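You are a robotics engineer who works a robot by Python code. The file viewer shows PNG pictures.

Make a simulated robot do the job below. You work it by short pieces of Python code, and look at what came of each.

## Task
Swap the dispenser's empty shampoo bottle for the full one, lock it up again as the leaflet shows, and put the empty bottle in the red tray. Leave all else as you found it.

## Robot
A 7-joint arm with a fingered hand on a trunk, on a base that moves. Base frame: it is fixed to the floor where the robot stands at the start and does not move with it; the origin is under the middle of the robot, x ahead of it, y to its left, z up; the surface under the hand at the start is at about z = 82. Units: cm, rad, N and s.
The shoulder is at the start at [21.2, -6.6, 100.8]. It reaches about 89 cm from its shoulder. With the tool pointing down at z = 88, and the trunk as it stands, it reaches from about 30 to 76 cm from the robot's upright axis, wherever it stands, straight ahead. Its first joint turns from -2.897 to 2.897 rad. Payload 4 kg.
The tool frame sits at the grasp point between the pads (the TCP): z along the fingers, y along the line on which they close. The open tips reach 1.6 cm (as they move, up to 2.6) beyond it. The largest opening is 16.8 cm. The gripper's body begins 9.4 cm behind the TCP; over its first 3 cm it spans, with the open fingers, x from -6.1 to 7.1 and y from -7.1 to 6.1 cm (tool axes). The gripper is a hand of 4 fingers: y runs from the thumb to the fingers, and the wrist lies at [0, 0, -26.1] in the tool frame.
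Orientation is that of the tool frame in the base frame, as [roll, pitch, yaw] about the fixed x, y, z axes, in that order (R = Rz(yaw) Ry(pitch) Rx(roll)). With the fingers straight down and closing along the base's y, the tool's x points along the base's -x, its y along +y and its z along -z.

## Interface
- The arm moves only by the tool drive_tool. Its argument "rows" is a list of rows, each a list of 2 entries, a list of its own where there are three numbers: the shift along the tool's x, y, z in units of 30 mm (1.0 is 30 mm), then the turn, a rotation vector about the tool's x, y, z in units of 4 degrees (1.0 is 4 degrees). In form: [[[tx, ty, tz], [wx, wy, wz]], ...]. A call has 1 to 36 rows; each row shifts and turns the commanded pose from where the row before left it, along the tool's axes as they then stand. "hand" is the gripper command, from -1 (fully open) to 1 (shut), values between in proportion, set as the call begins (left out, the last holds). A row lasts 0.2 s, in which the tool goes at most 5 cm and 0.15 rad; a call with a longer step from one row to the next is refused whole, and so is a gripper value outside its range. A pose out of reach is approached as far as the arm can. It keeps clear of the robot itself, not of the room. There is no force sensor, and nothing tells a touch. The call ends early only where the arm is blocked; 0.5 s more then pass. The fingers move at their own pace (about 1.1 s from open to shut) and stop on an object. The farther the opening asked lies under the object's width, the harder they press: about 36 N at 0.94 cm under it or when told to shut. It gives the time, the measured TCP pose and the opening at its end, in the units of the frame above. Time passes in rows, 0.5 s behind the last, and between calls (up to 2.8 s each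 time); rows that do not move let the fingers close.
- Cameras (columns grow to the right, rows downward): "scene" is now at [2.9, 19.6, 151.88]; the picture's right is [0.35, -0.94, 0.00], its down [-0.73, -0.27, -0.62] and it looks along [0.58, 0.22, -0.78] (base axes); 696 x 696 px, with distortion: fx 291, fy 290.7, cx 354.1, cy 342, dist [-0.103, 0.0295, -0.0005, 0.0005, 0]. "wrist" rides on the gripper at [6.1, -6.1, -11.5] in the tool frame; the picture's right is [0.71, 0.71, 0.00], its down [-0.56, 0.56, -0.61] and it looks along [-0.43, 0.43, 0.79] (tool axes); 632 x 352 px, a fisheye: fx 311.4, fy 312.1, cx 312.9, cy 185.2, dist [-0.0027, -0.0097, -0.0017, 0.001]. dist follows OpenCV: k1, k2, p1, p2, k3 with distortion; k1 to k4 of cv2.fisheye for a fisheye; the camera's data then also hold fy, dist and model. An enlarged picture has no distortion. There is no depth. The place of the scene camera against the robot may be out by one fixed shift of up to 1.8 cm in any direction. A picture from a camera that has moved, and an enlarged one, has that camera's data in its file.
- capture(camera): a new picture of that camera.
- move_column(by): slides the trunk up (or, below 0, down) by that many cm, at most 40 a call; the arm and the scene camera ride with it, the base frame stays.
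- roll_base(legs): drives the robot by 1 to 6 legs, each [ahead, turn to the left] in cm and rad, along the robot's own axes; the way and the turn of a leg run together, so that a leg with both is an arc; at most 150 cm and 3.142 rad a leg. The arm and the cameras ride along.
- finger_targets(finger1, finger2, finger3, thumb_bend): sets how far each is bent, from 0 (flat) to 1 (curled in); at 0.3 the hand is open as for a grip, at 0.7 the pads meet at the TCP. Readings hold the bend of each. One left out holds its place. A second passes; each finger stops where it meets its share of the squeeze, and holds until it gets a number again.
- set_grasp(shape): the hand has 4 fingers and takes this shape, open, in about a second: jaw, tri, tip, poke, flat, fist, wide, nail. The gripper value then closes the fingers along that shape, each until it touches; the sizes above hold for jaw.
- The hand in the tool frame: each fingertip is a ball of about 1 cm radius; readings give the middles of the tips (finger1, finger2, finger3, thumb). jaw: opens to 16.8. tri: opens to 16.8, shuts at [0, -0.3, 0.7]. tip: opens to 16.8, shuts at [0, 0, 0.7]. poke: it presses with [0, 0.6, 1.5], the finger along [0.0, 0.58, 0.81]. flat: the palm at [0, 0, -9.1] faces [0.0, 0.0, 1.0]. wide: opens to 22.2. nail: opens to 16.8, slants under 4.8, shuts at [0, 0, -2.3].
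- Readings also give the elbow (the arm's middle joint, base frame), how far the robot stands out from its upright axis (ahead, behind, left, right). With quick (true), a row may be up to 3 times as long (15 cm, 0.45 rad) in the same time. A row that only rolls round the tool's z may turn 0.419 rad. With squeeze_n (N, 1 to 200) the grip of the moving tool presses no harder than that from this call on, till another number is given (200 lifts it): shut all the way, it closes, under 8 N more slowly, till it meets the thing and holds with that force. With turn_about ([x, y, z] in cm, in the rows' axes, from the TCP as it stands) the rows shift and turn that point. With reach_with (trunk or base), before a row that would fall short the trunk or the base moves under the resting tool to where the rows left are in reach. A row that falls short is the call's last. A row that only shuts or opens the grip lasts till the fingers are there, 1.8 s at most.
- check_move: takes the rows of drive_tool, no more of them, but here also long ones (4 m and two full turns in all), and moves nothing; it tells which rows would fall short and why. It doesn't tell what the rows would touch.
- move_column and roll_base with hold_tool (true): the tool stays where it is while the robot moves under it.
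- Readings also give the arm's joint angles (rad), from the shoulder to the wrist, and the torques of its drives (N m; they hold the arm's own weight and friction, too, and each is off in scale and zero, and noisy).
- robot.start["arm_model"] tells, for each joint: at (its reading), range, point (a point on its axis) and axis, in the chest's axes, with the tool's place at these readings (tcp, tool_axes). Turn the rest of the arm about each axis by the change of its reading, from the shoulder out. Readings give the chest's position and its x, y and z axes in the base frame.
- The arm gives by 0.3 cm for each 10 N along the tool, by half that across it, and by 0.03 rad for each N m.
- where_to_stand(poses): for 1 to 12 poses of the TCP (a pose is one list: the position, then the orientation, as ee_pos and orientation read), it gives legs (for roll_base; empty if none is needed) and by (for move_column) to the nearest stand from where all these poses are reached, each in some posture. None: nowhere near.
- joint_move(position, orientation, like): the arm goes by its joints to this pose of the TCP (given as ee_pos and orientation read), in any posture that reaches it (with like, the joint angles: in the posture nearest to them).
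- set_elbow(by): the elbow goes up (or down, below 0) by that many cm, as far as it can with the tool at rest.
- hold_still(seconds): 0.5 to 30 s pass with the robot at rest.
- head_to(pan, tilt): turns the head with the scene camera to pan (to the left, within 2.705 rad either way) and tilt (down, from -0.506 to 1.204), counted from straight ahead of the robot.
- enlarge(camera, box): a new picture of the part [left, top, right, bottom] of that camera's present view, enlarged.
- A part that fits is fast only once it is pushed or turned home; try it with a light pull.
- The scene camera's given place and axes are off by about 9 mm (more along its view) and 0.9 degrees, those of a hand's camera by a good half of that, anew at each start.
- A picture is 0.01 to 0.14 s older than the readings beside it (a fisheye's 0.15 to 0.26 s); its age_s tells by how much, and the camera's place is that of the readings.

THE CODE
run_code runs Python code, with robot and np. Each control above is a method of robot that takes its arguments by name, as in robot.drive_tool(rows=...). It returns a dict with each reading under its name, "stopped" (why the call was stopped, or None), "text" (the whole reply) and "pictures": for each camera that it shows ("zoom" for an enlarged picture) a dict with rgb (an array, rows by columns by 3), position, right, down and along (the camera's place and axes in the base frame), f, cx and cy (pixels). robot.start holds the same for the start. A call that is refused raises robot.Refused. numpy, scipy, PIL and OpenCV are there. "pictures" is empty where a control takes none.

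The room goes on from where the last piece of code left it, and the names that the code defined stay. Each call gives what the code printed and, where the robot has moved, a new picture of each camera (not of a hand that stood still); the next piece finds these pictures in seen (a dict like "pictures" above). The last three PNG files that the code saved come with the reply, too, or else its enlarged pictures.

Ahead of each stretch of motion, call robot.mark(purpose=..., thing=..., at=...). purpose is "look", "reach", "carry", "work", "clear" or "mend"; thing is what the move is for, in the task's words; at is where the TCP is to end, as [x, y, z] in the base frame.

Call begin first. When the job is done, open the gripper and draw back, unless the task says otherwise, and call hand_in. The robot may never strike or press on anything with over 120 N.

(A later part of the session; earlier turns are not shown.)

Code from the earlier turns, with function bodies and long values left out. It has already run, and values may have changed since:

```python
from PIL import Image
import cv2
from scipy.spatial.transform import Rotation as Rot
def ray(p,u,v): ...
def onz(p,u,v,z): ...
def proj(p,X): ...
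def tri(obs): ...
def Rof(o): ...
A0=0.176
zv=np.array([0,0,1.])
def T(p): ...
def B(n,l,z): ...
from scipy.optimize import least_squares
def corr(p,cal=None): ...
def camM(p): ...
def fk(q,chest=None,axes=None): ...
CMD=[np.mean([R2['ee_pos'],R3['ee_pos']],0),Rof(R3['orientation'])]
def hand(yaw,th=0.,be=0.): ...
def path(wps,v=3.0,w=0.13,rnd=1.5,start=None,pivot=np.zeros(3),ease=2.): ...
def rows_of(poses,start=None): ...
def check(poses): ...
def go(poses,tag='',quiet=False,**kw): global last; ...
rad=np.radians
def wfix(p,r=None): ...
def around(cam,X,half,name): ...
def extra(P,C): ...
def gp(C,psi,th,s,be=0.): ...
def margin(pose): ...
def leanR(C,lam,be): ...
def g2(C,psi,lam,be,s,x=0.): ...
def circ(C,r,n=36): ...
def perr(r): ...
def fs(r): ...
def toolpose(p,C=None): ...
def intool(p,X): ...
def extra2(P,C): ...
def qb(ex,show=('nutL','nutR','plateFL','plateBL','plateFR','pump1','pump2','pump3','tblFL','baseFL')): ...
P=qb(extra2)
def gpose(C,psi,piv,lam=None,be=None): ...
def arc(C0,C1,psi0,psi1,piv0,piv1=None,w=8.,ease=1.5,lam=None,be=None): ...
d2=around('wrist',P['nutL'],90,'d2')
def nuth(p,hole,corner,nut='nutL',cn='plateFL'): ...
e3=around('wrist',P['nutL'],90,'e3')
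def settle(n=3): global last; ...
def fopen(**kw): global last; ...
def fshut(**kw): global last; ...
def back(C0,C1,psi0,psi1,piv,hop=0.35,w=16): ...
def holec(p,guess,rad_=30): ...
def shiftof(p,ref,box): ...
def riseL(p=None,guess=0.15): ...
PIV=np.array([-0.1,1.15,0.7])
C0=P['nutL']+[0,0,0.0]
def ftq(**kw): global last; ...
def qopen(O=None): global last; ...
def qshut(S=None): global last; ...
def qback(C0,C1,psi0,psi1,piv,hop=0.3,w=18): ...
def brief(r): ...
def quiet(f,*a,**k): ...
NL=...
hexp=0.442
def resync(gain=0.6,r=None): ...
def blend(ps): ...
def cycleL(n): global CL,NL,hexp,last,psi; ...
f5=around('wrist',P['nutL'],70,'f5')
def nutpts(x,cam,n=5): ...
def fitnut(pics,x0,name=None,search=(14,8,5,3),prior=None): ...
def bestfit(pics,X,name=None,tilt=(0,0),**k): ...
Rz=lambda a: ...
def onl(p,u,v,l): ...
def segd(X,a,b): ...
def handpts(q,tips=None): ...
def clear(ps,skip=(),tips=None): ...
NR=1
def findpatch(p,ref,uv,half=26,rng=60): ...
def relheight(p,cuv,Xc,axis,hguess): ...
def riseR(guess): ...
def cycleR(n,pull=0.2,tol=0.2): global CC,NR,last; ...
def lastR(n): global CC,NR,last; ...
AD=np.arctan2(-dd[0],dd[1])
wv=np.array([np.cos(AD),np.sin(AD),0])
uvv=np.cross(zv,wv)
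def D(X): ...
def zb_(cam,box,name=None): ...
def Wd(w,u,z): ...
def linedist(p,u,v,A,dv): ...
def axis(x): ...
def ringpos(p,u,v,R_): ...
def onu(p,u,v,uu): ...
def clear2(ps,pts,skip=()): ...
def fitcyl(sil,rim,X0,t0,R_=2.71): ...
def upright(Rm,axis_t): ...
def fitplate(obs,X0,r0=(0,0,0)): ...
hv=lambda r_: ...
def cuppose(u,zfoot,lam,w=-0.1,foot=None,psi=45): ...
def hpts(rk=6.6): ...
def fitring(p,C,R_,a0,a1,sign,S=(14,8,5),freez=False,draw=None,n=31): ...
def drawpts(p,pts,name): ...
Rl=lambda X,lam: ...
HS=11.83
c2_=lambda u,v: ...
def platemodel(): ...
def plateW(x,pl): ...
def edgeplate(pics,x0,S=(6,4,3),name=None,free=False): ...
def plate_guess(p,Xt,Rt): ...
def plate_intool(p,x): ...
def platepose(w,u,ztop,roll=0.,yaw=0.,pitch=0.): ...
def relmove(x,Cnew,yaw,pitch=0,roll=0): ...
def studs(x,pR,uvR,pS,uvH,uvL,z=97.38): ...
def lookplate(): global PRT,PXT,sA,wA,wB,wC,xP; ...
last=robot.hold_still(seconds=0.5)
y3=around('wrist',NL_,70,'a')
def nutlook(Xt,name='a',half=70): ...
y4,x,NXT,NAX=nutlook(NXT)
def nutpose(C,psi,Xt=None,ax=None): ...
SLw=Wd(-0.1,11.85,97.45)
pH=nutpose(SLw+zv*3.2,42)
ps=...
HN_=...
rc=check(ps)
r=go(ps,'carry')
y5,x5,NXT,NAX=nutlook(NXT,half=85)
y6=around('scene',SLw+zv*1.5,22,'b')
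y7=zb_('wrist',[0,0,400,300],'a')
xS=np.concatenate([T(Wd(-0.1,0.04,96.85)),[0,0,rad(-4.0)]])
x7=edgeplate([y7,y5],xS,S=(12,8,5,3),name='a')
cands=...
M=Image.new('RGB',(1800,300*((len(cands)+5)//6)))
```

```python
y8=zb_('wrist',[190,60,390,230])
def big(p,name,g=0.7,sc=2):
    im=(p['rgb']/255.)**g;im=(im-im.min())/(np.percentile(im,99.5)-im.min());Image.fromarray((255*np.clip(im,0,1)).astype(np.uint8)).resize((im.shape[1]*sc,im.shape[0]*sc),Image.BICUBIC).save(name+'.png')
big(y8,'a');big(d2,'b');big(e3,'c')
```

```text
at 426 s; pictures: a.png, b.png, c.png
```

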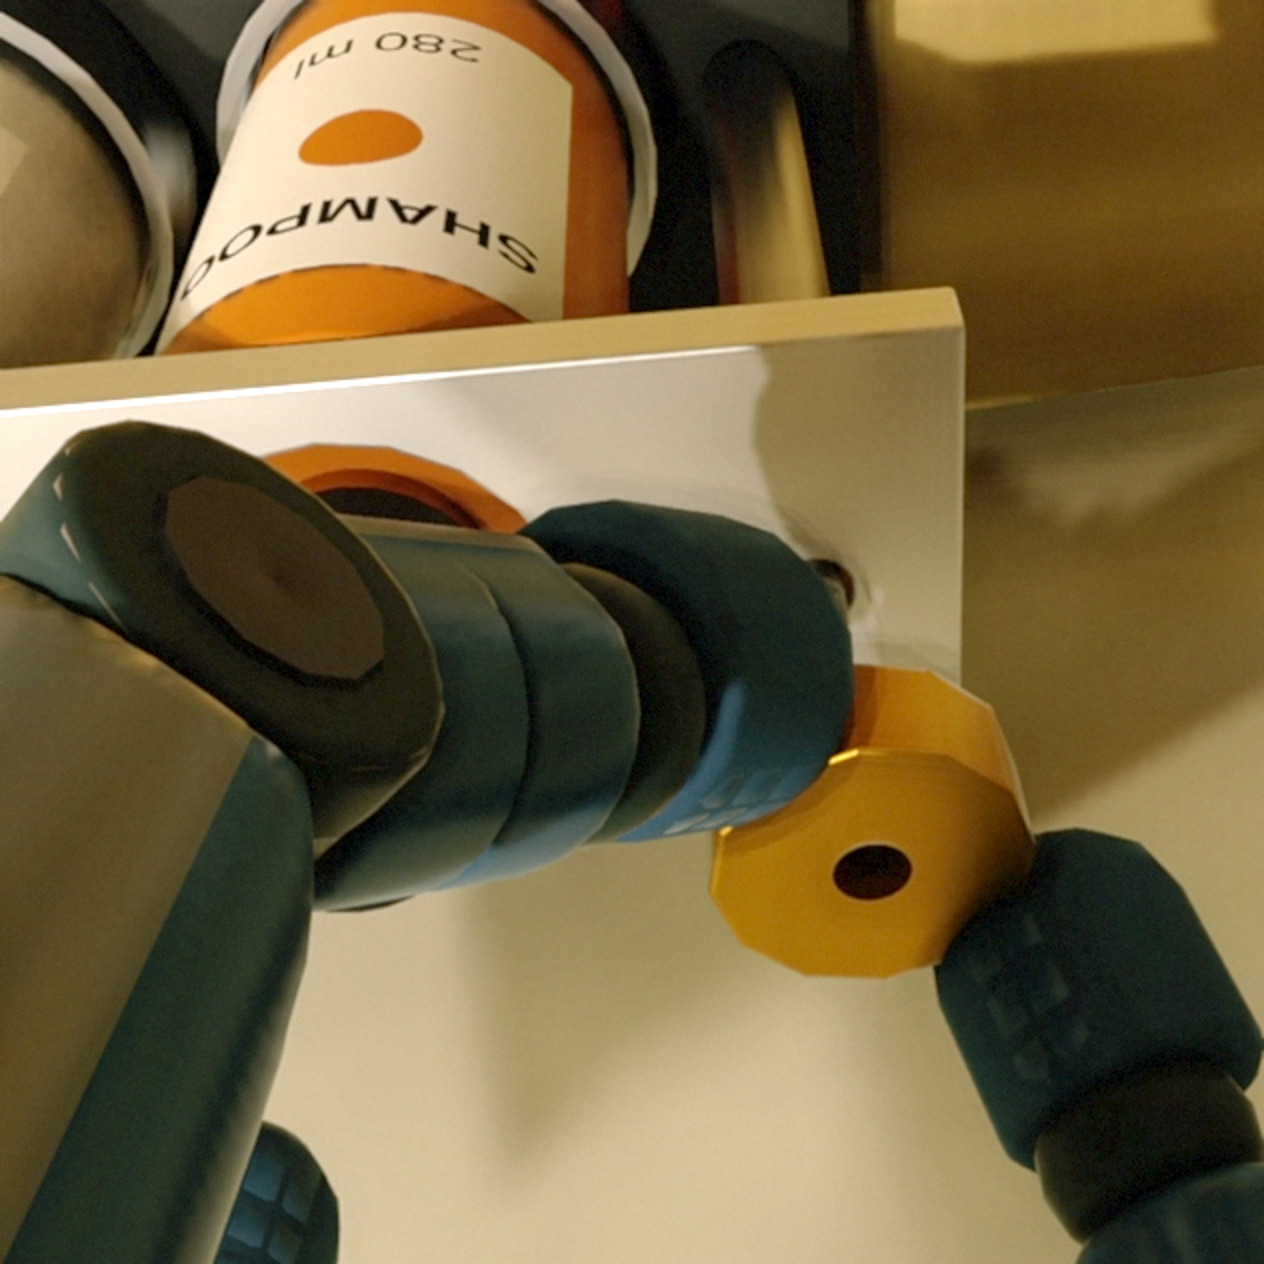

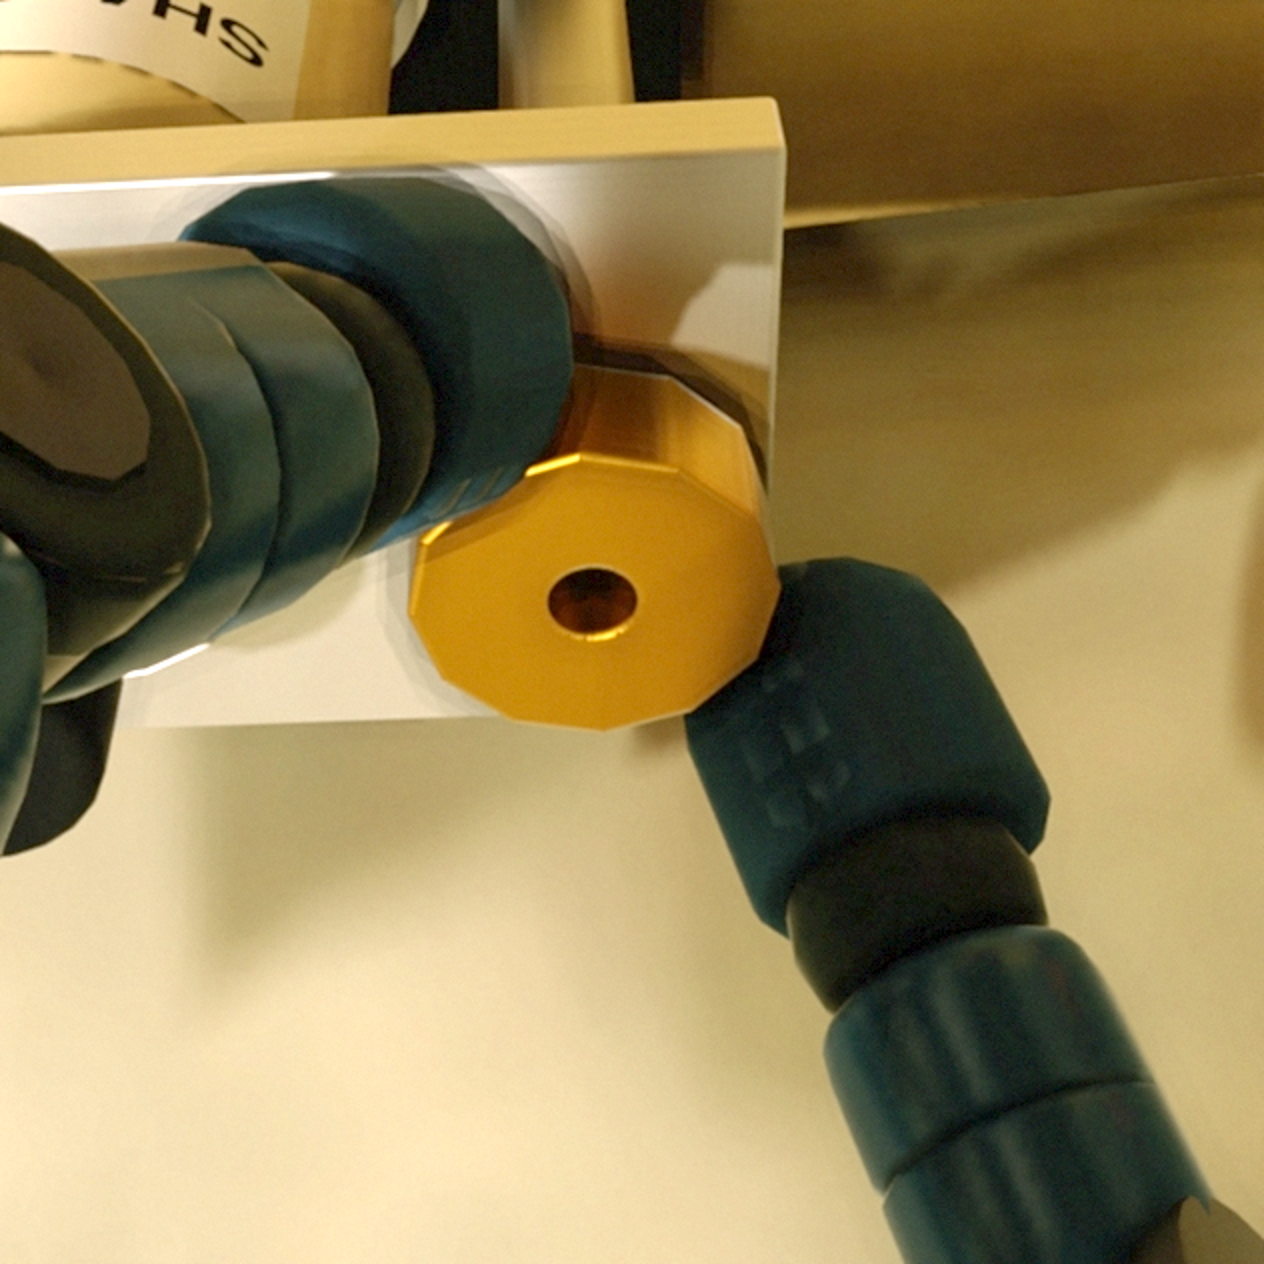

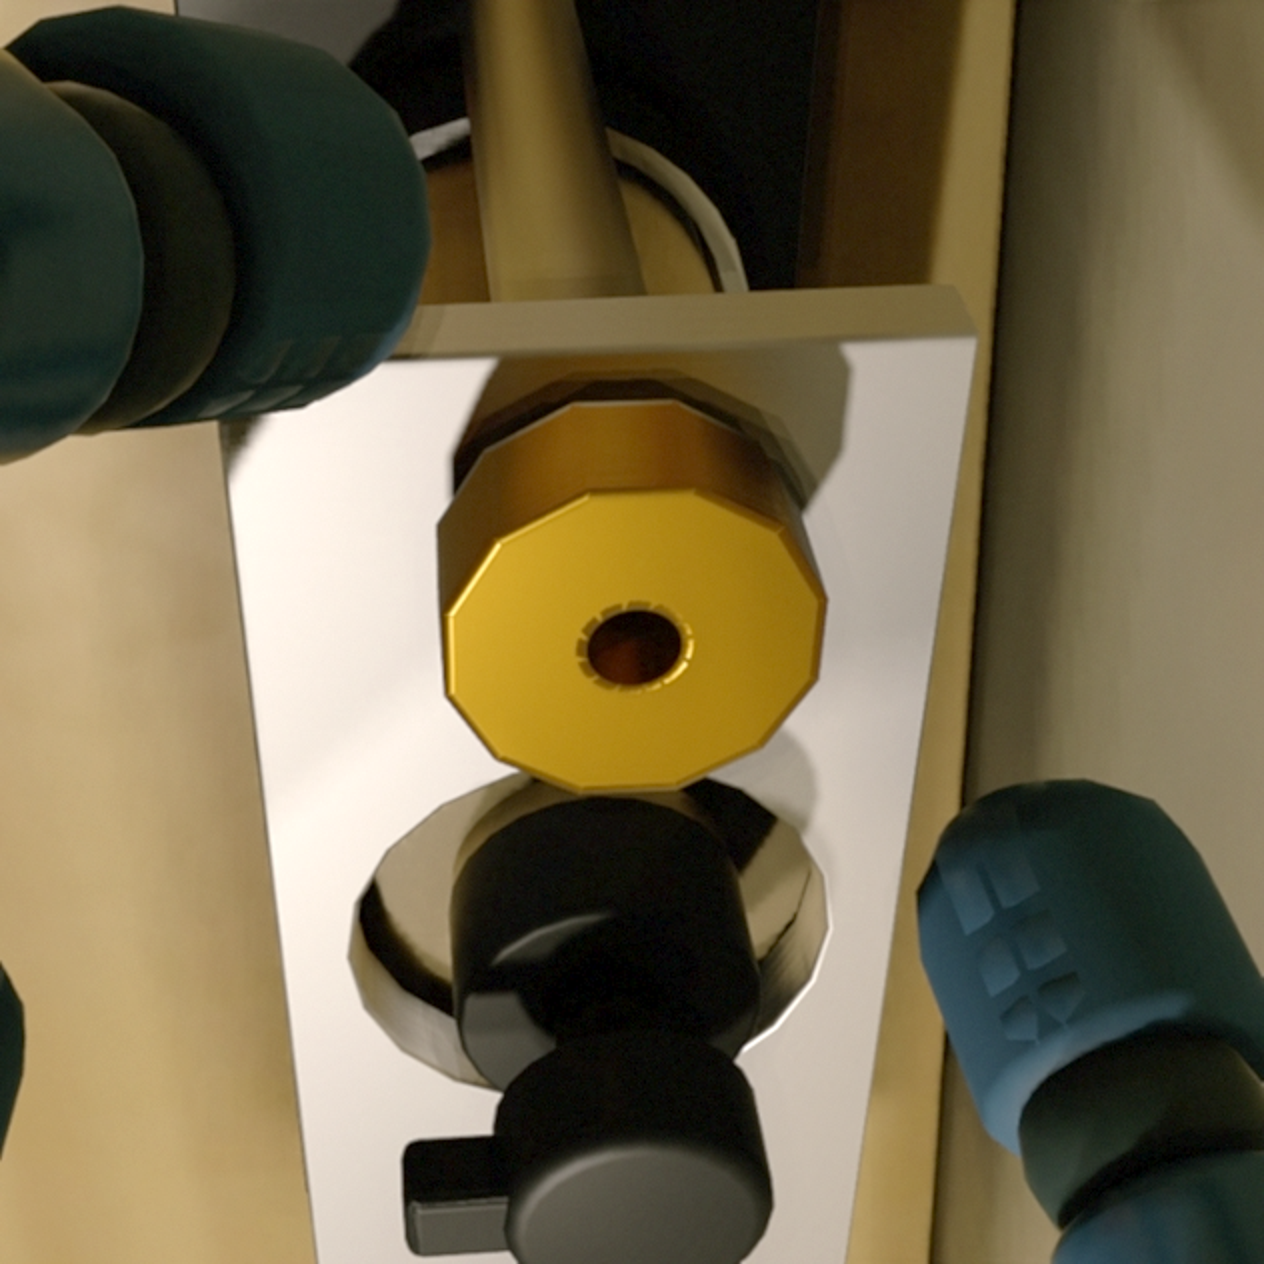

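```python
def fitlines(obs,x0=None):
    "obs: (pic,u,v,kind) kinds F,B,L,R (top edges); plate level; returns centre (base), yaw"
    def f(x):
        C=x[:3];a=AD+x[3];w_=np.array([np.cos(a),np.sin(a),0]);u_=np.array([-np.sin(a),np.cos(a),0]);r=[]
        for p,u,v,k in obs:
            X=onz(corr(p),u,v,C[2])-C
            for kk in k: r.append({'F':X@w_+2.8,'B':X@w_-2.8,'L':X@u_-13.35,'R':X@u_+13.35}[kk])
        return r
    s=least_squares(f,[*Wd(-0.1,0,96.7),0.008]);C=s.x[:3];a=AD+s.x[3];u_=np.array([-np.sin(a),np.cos(a),0])
    print('plate',D(C).round(2),'yaw',np.degrees(s.x[3]).round(2),'res',np.abs(s.fun).max().round(3));return C+u_*HS,C-u_*HS
L2=lambda p,k,*uv:[(p,*c2_(u,v),k) for u,v in uv]
for p,obs,hc in [(d2,L2(d2,'F',(0,188),(400,171),(784,149))+L2(d2,'B',(150,729),(480,717))+L2(d2,'L',(785,160),(776,330),(771,490)),(592,600)),
                 (e3,L2(e3,'F',(222,450),(270,860),(317,1260))+L2(e3,'B',(976,340),(905,850),(848,1260))+L2(e3,'L',(400,360),(976,337)),(634,647))]:
    sL,_=fitlines(obs);o,d=ray(corr(p),*c2_(*hc));t=((sL-o)[:2]@d[:2])/(d[:2]@d[:2]);X=o+t*d
    x=quiet(bestfit,[p],X);print(' nut by axis',D(X).round(2),'stud',D(sL).round(2),'height',round(X[2]-sL[2],2),'by size',D(x[:3]).round(2),'ratio',t/np.linalg.norm(x[:3]-o),np.degrees(x[3:5]).round(1))
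y9=zb_('wrist',[0,110,140,230]);big(y9,'a')
```

```text
plate [-0.31 -0.17 96.77] yaw 0.61 res 0.016
 nut by axis [-0.44 11.67 98.41] stud [-0.44 11.66 96.77] height 1.64 by size [-0.37 11.67 98.33] ratio 0.9933160653854158 [0.2 1.1]
plate [ 0.02  0.03 96.78] yaw 0.42 res 0.009
 nut by axis [ 0.05 11.88 98.36] stud [-0.06 11.86 96.78] height 1.58 by size [ 0.06 11.85 98.34] ratio 0.9979549890805611 [2.2 1.5]
at 426 s; pictures: a.png
```

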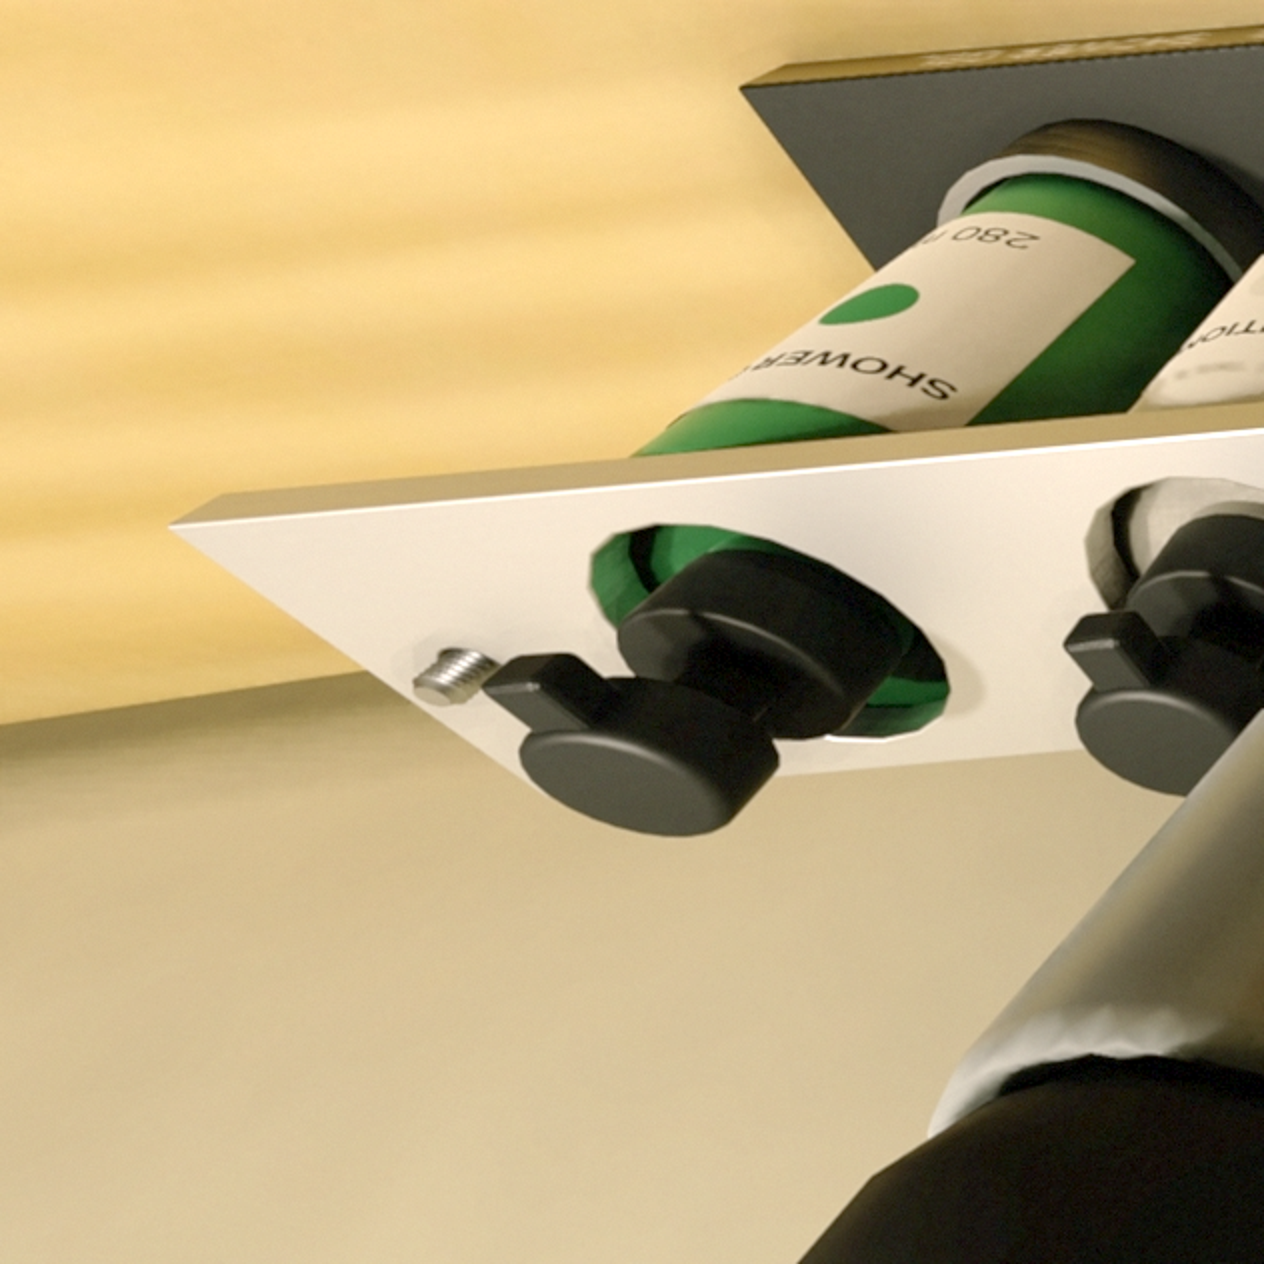

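```python
obs=L2(y8,'F',(0,412),(400,378),(755,345),(963,326))+L2(y8,'L',(965,340),(962,500),(960,680))+L2(y9,'F',(168,526),(700,477),(1260,429))+L2(y9,'R',(168,526),(360,672),(520,778))+L2(y9,'B',(790,775),(1075,750))
sL,sR=fitlines(obs);print('holes',D(sL).round(2),D(sR).round(2))
print('stud R tip',D(onz(corr(y9),*c2_(433,693),sL[2]+0.65)).round(2))
o=corr(y5)['position'];Xn=o+(x5[:3]-o)*0.996;print('nut',D(Xn).round(2))
# scene check
q=corr(y6);o,d=ray(q,325,441);e=(sL-o)-((sL-o)@d)*d;q['position']=q['position']+e
print('scene: stud tip',D(onz(q,334,416,sL[2]+0.65)).round(2),'nut',D(onz(q,393,278,Xn[2])).round(2),'tri',D(tri([(q,393,278),(corr(y5),*proj(corr(y5),Xn)[0])])[0]).round(2))
```

```text
plate [-0.09 -0.22 96.69] yaw 0.65 res 0.11
holes [-0.22 11.61 96.69] [  0.05 -12.05  96.69]
stud R tip [ -0.03 -12.03  97.34]
nut [ -0.24  11.8  100.77]
scene: stud tip [-0.22 11.65 97.34] nut [ -0.09  11.68 100.77] tri [ -0.66  11.75 101.19]
at 426 s; pictures: none, as the robot has not moved
```

```python
for z in (96.69,96.85):
    print(z,[(k,D(onz(corr(p),u,v,z)).round(2)[:2].tolist()) for p,u,v,k in obs])
    print(' hole rim',[D(onz(corr(y8),*c2_(u,v),z)).round(2)[:2].tolist() for u,v in [(854,588),(820,560),(845,570)]])
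print(D(onz(corr(y8),*c2_(872,872),100.77)))
ya=zb_('wrist',[290,110,350,170]);big(ya,'a');big(y6,'b')
print(y5['position'],y8['position'],y9['position'],y8['along'])
```

```text
96.69 [('F', [-2.93, 4.31]), ('F', [-2.96, 7.94]), ('F', [-3.02, 11.19]), ('F', [-3.05, 13.09]), ('L', [-2.91, 13.11]), ('L', [-1.21, 13.12]), ('L', [1.04, 13.15]), ('F', [-2.71, -13.52]), ('F', [-2.83, -6.26]), ('F', [-2.91, 1.36]), ('R', [-2.71, -13.52]), ('R', [-0.03, -13.67]), ('R', [2.38, -13.51]), ('B', [2.8, -9.38]), ('B', [2.75, -4.54])]
 hole rim [[-0.26, 12.03], [-0.63, 11.7], [-0.49, 11.95]]
96.85 [('F', [-3.02, 4.38]), ('F', [-3.05, 7.98]), ('F', [-3.11, 11.18]), ('F', [-3.14, 13.06]), ('L', [-3.0, 13.08]), ('L', [-1.31, 13.1]), ('L', [0.91, 13.13]), ('F', [-2.8, -13.25]), ('F', [-2.92, -6.08]), ('F', [-3.0, 1.46]), ('R', [-2.8, -13.25]), ('R', [-0.15, -13.41]), ('R', [2.24, -13.25]), ('B', [2.65, -9.16]), ('B', [2.6, -4.38])]
 hole rim [[-0.38, 12.02], [-0.74, 11.69], [-0.6, 11.94]]
[ -0.221  11.808 100.77 ]
[ 69.706  33.958 111.634] [ 69.706  33.958 111.634] [ 69.706  33.958 111.634] [ 0.711  0.087 -0.698]
at 426 s; pictures: a.png, b.png
```

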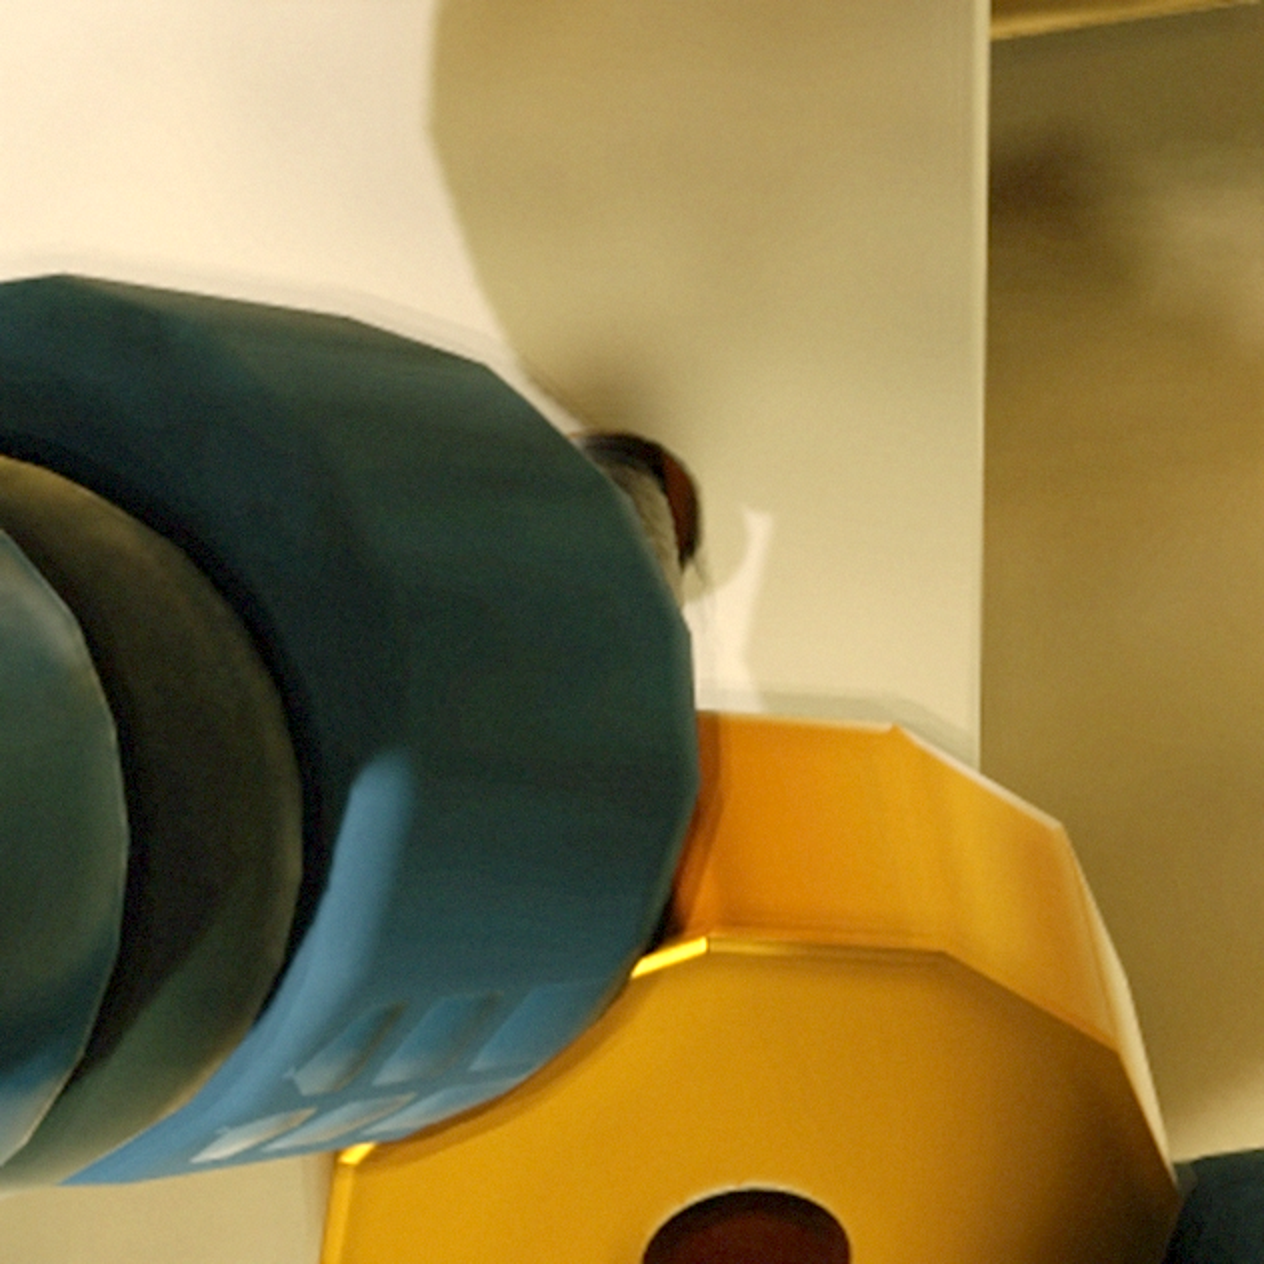

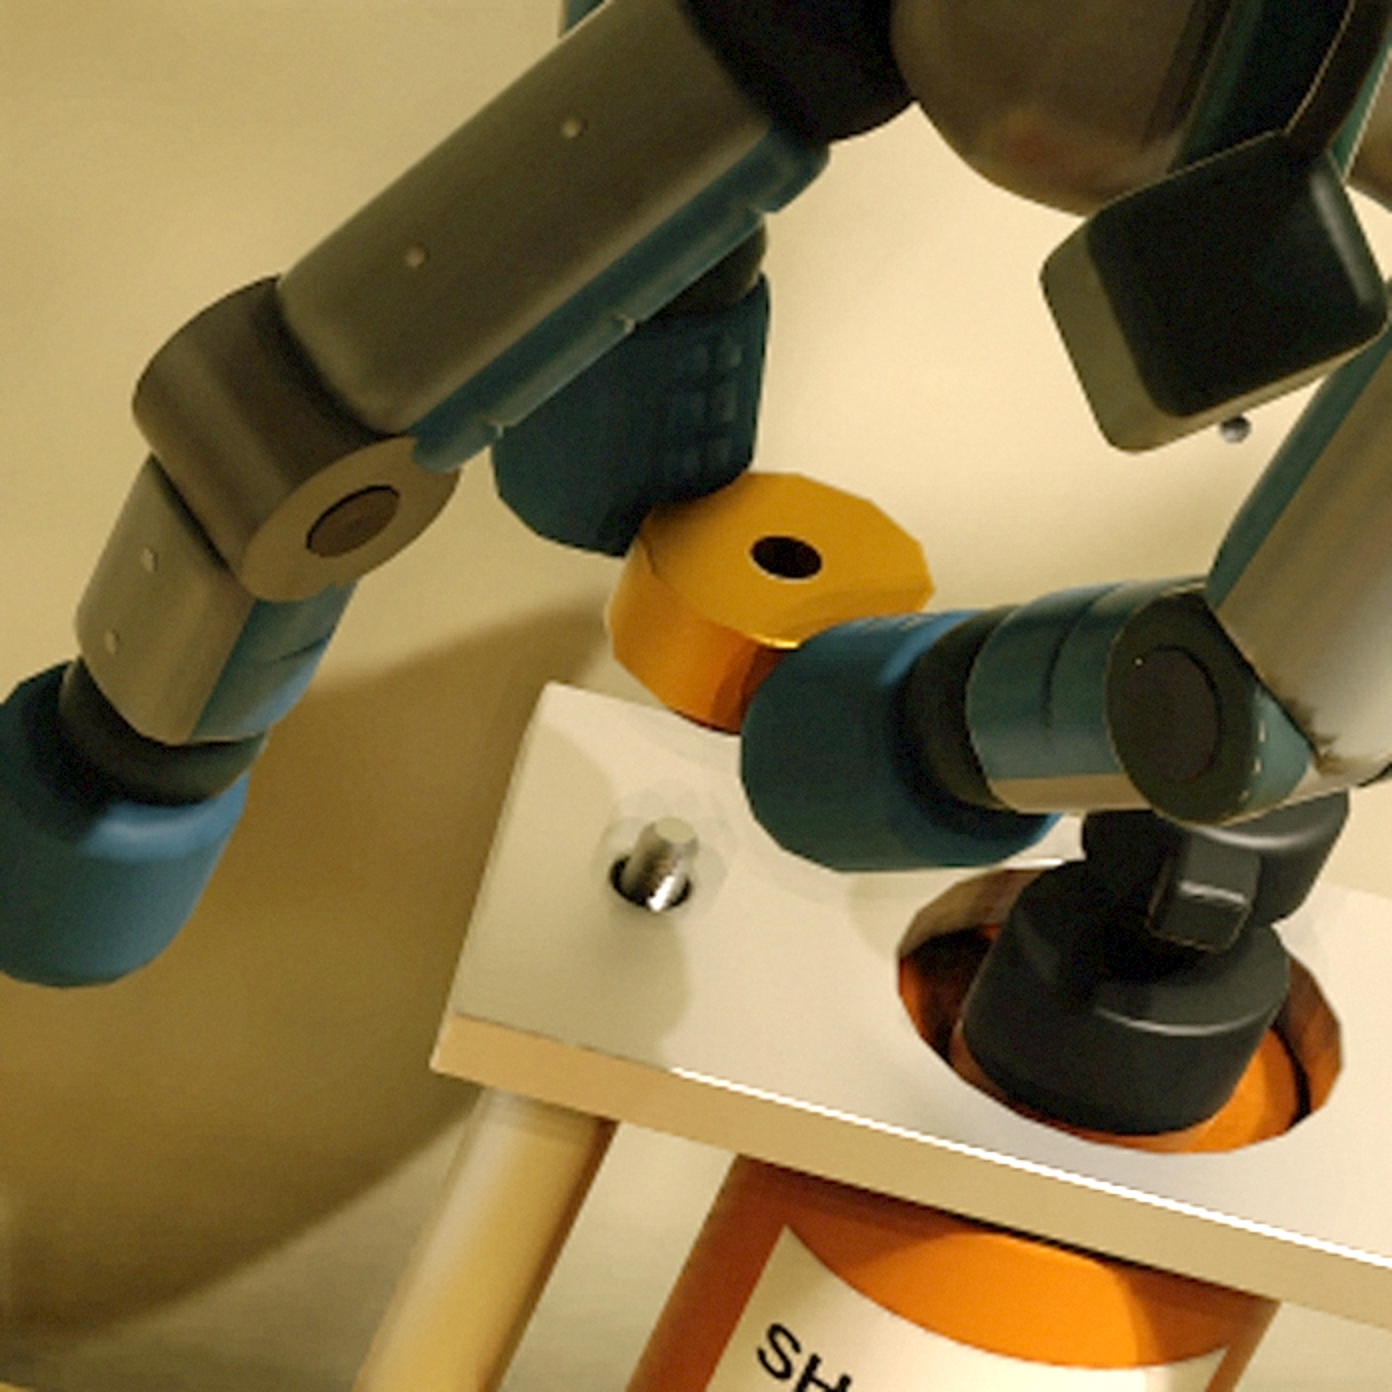

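```python
dl=-uvv*0.09-wv*0.04
R0n=upright(CMD[1],NAX);Cn=CMD[0]+CMD[1]@NXT
ps=path([(Cn+dl-zv*1.3,R0n,0.8),(Cn+dl-zv*2.15,R0n,0.3)],pivot=NXT,rnd=0.3,ease=1.2,w=0.03)
rc=check(ps);assert 'every row' in rc['text']
r=go(ps,'onstud');print([l for l in r['text'].split('\n') if 'reach' in l])
yb,xb,NXT,NAX=nutlook(NXT,half=85);yc=around('scene',P['nutL'],20,'b');print(riseL(yc,guess=0.45))
big(yb,'a');big(yc,'b')
```

```text
6 every row is in reach
fingertips at the last pose, as now bent (base frame): [[74.1, 40.6, 98.0], [82.0, 37.6, 98.6], [85.7, 29.9, 98.8], [79.4, 34.7, 98.5]]
onstud t 427.8 stop None T [84.6  20.51 99.21] err [-0.16 -0.15  0.18] rot [-0.2 -0.1 -0.2] q [0.035, -0.136, 0.73, 1.072, -0.087, 1.173, -0.469] tq [0.33, -0.52, -11.4, -5.13, -0.21, 0.08, -0.05] tips [[8.02, -0.05, 0.64], [0.0, 3.31, 0.97], [-7.87, -0.01, 0.66], [0.02, -0.57, 0.5]] chest z 110.89
[]
nut top [85.85 21.22 98.64] tilt(about n,l) deg [-0.8 -0.5] phase 9.2 n [50] med res 0.31 off []
in tool [-0.19  1.29  0.81] axis [-0.039  0.159 -0.986]
b [462, 265, 502, 305] predicted at [344.9 364.8] f 4126.3
(np.float64(0.412), 0.02, 0.95)
at 428 s; pictures: scene, wrist, c.png, a.png, b.png
```

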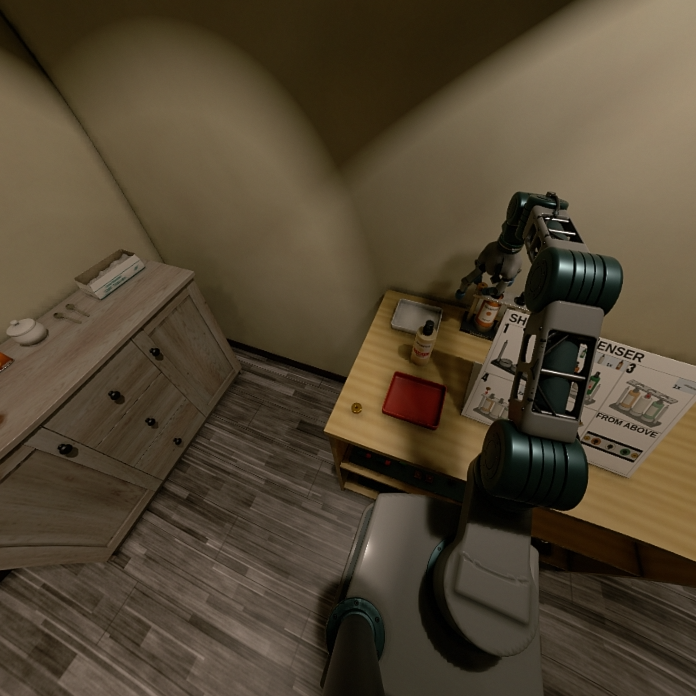

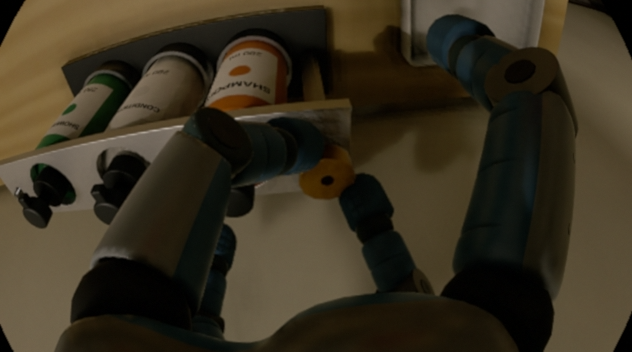

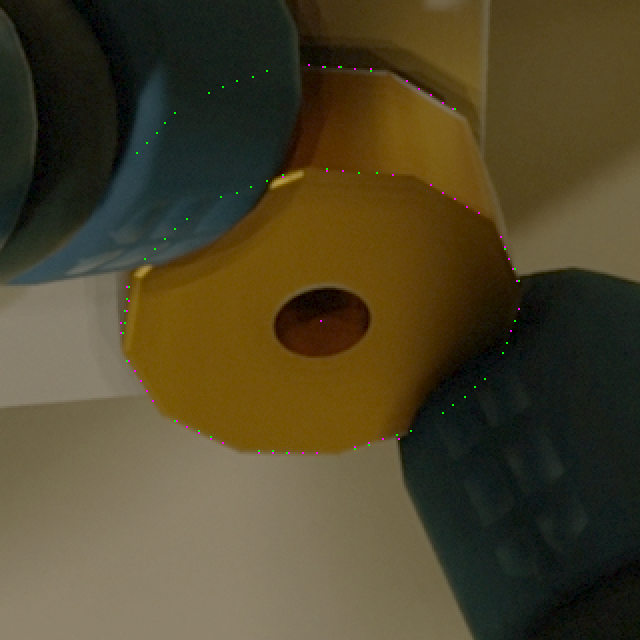

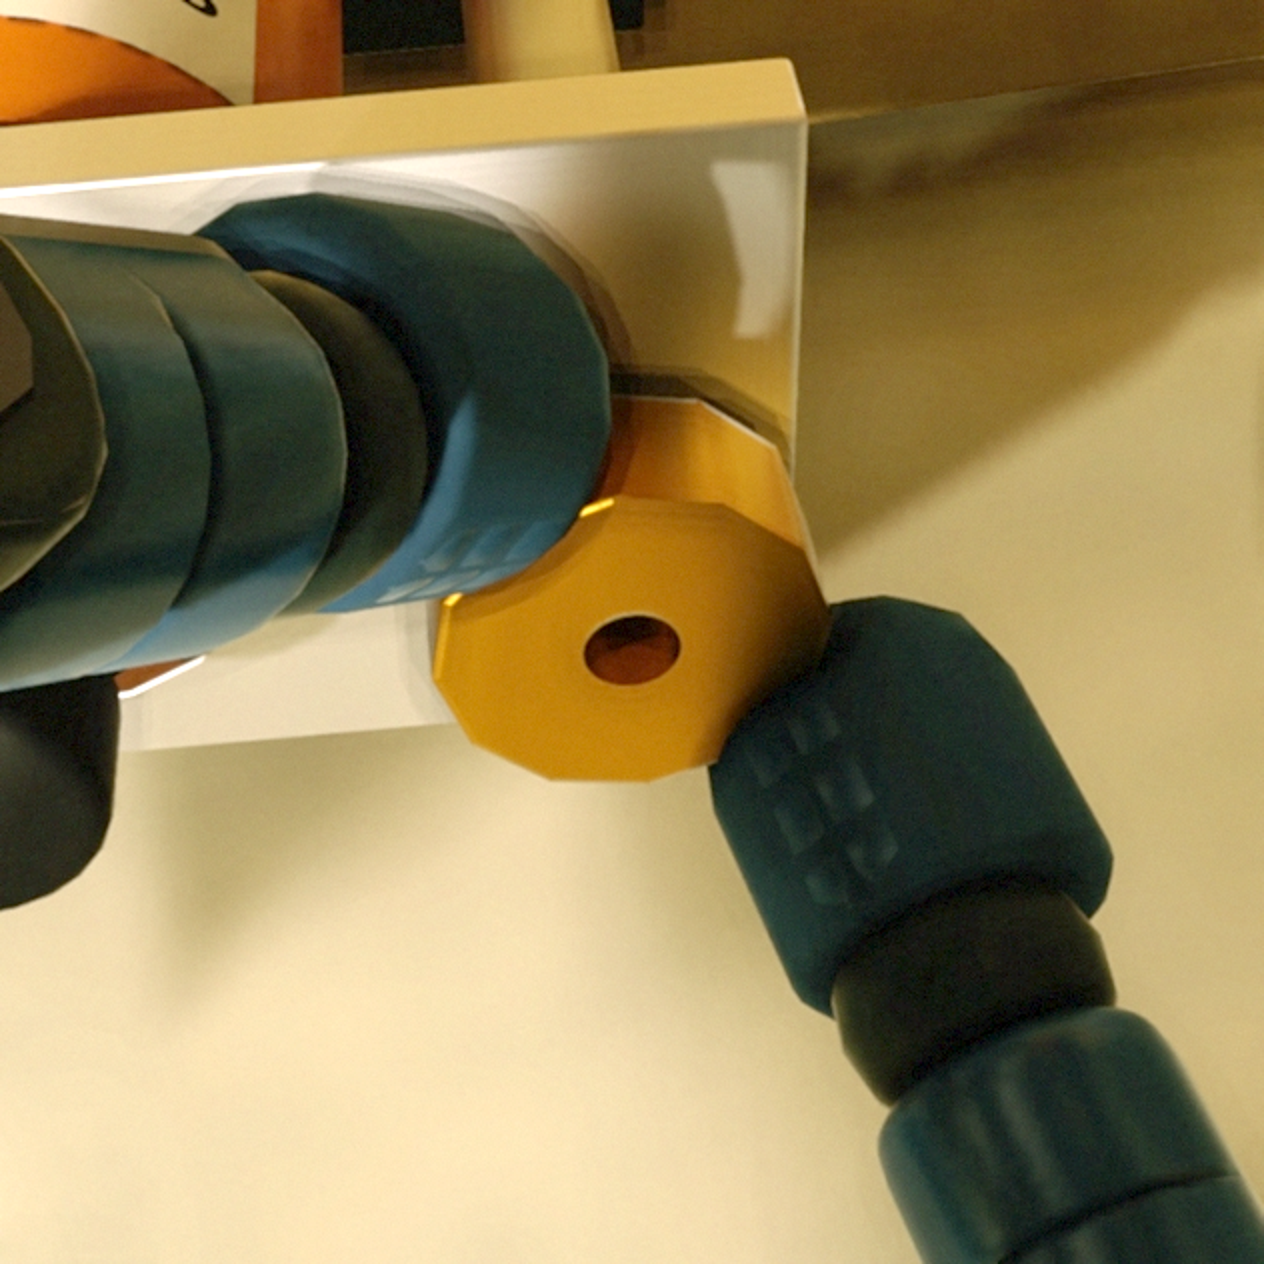

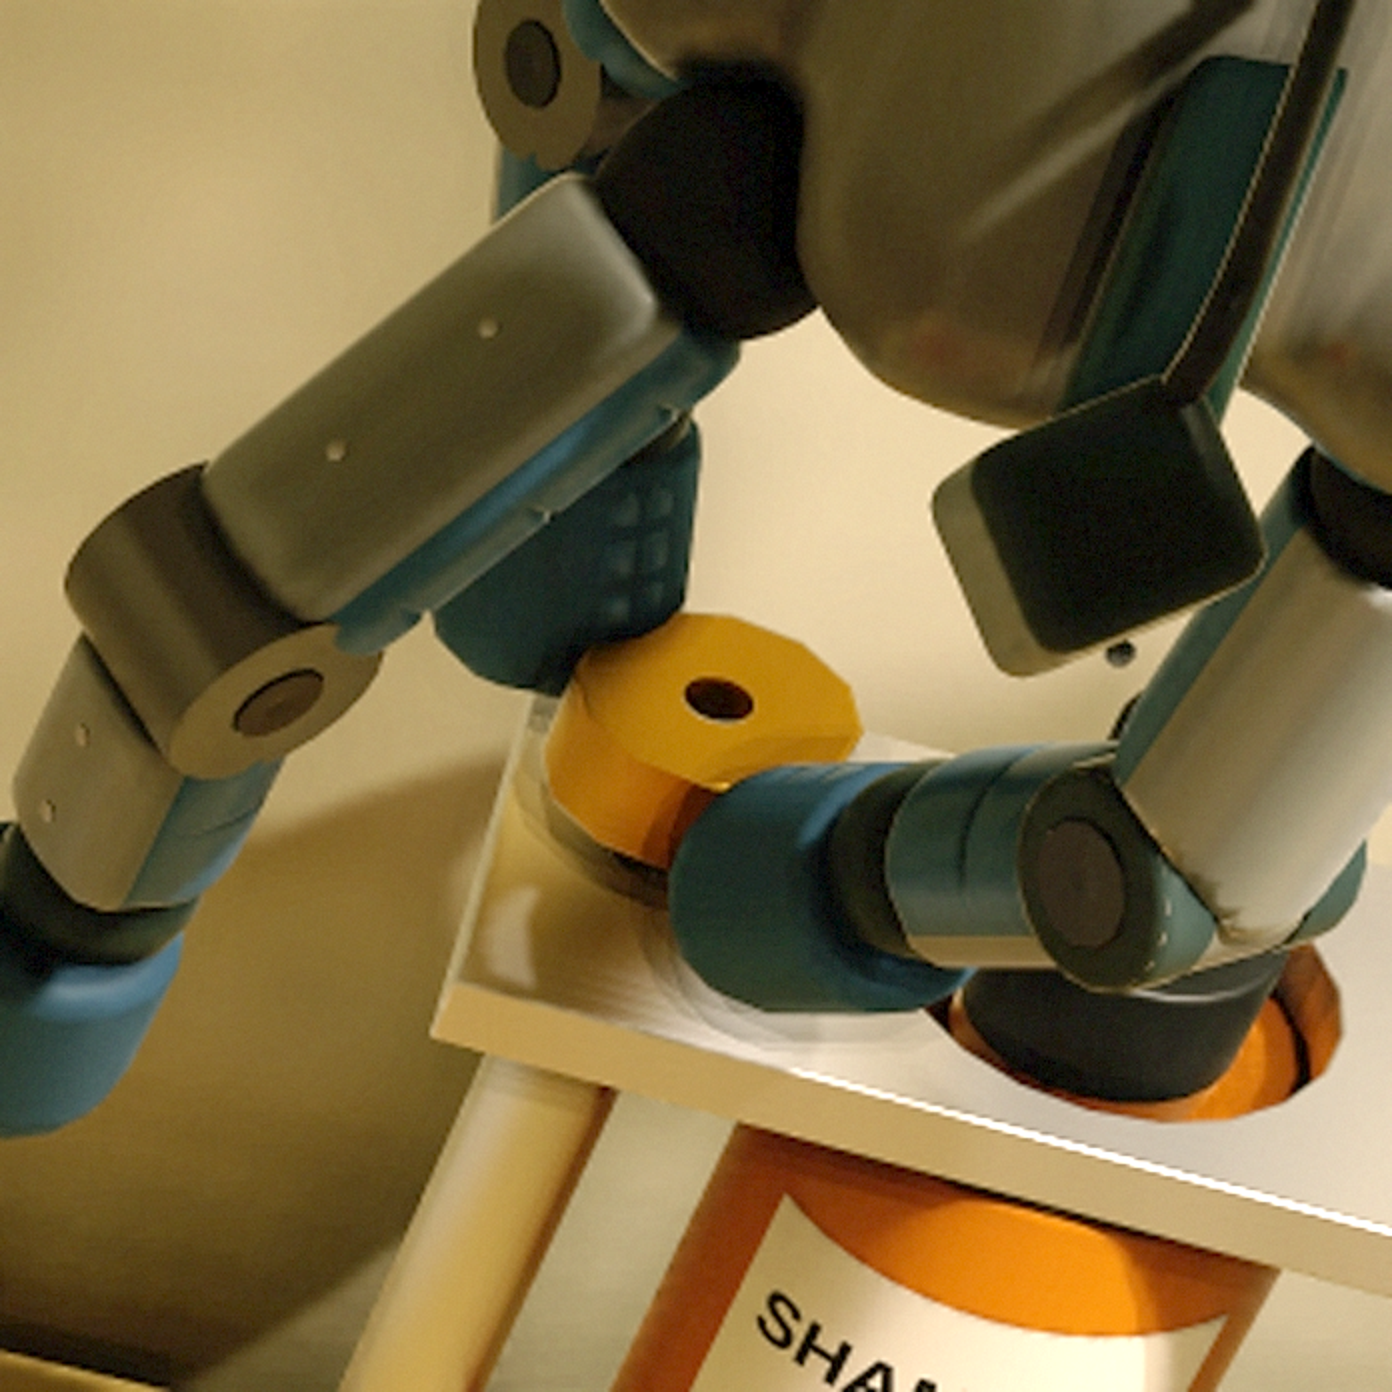

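```python
obs=L2(yb,'F',(0,190),(320,163),(805,120))+L2(yb,'B',(130,750),(445,724))+L2(yb,'L',(806,130),(800,300),(795,460))
sL,_=fitlines(obs);o=corr(yb)['position'];Xn=o+(xb[:3]-o)*0.996;print('stud',D(sL).round(2),'nut',D(Xn).round(2),'rel',(D(Xn)-D(sL)).round(2))
xf=quiet(bestfit,[f5],C0+zv*0.4);big(f5,'a');print(D(xf[:3]),np.degrees(xf[3:5]))
print(hexp,NL,NR)
```

```text
plate [-0.2  -0.26 96.71] yaw 0.61 res 0.01
stud [-0.33 11.57 96.71] nut [-0.28 11.64 98.68] rel [0.05 0.08 1.98]
[-0.393 12.005 98.837] [-12.321 -10.441]
0.57 18 17
at 428 s; pictures: a.png
```

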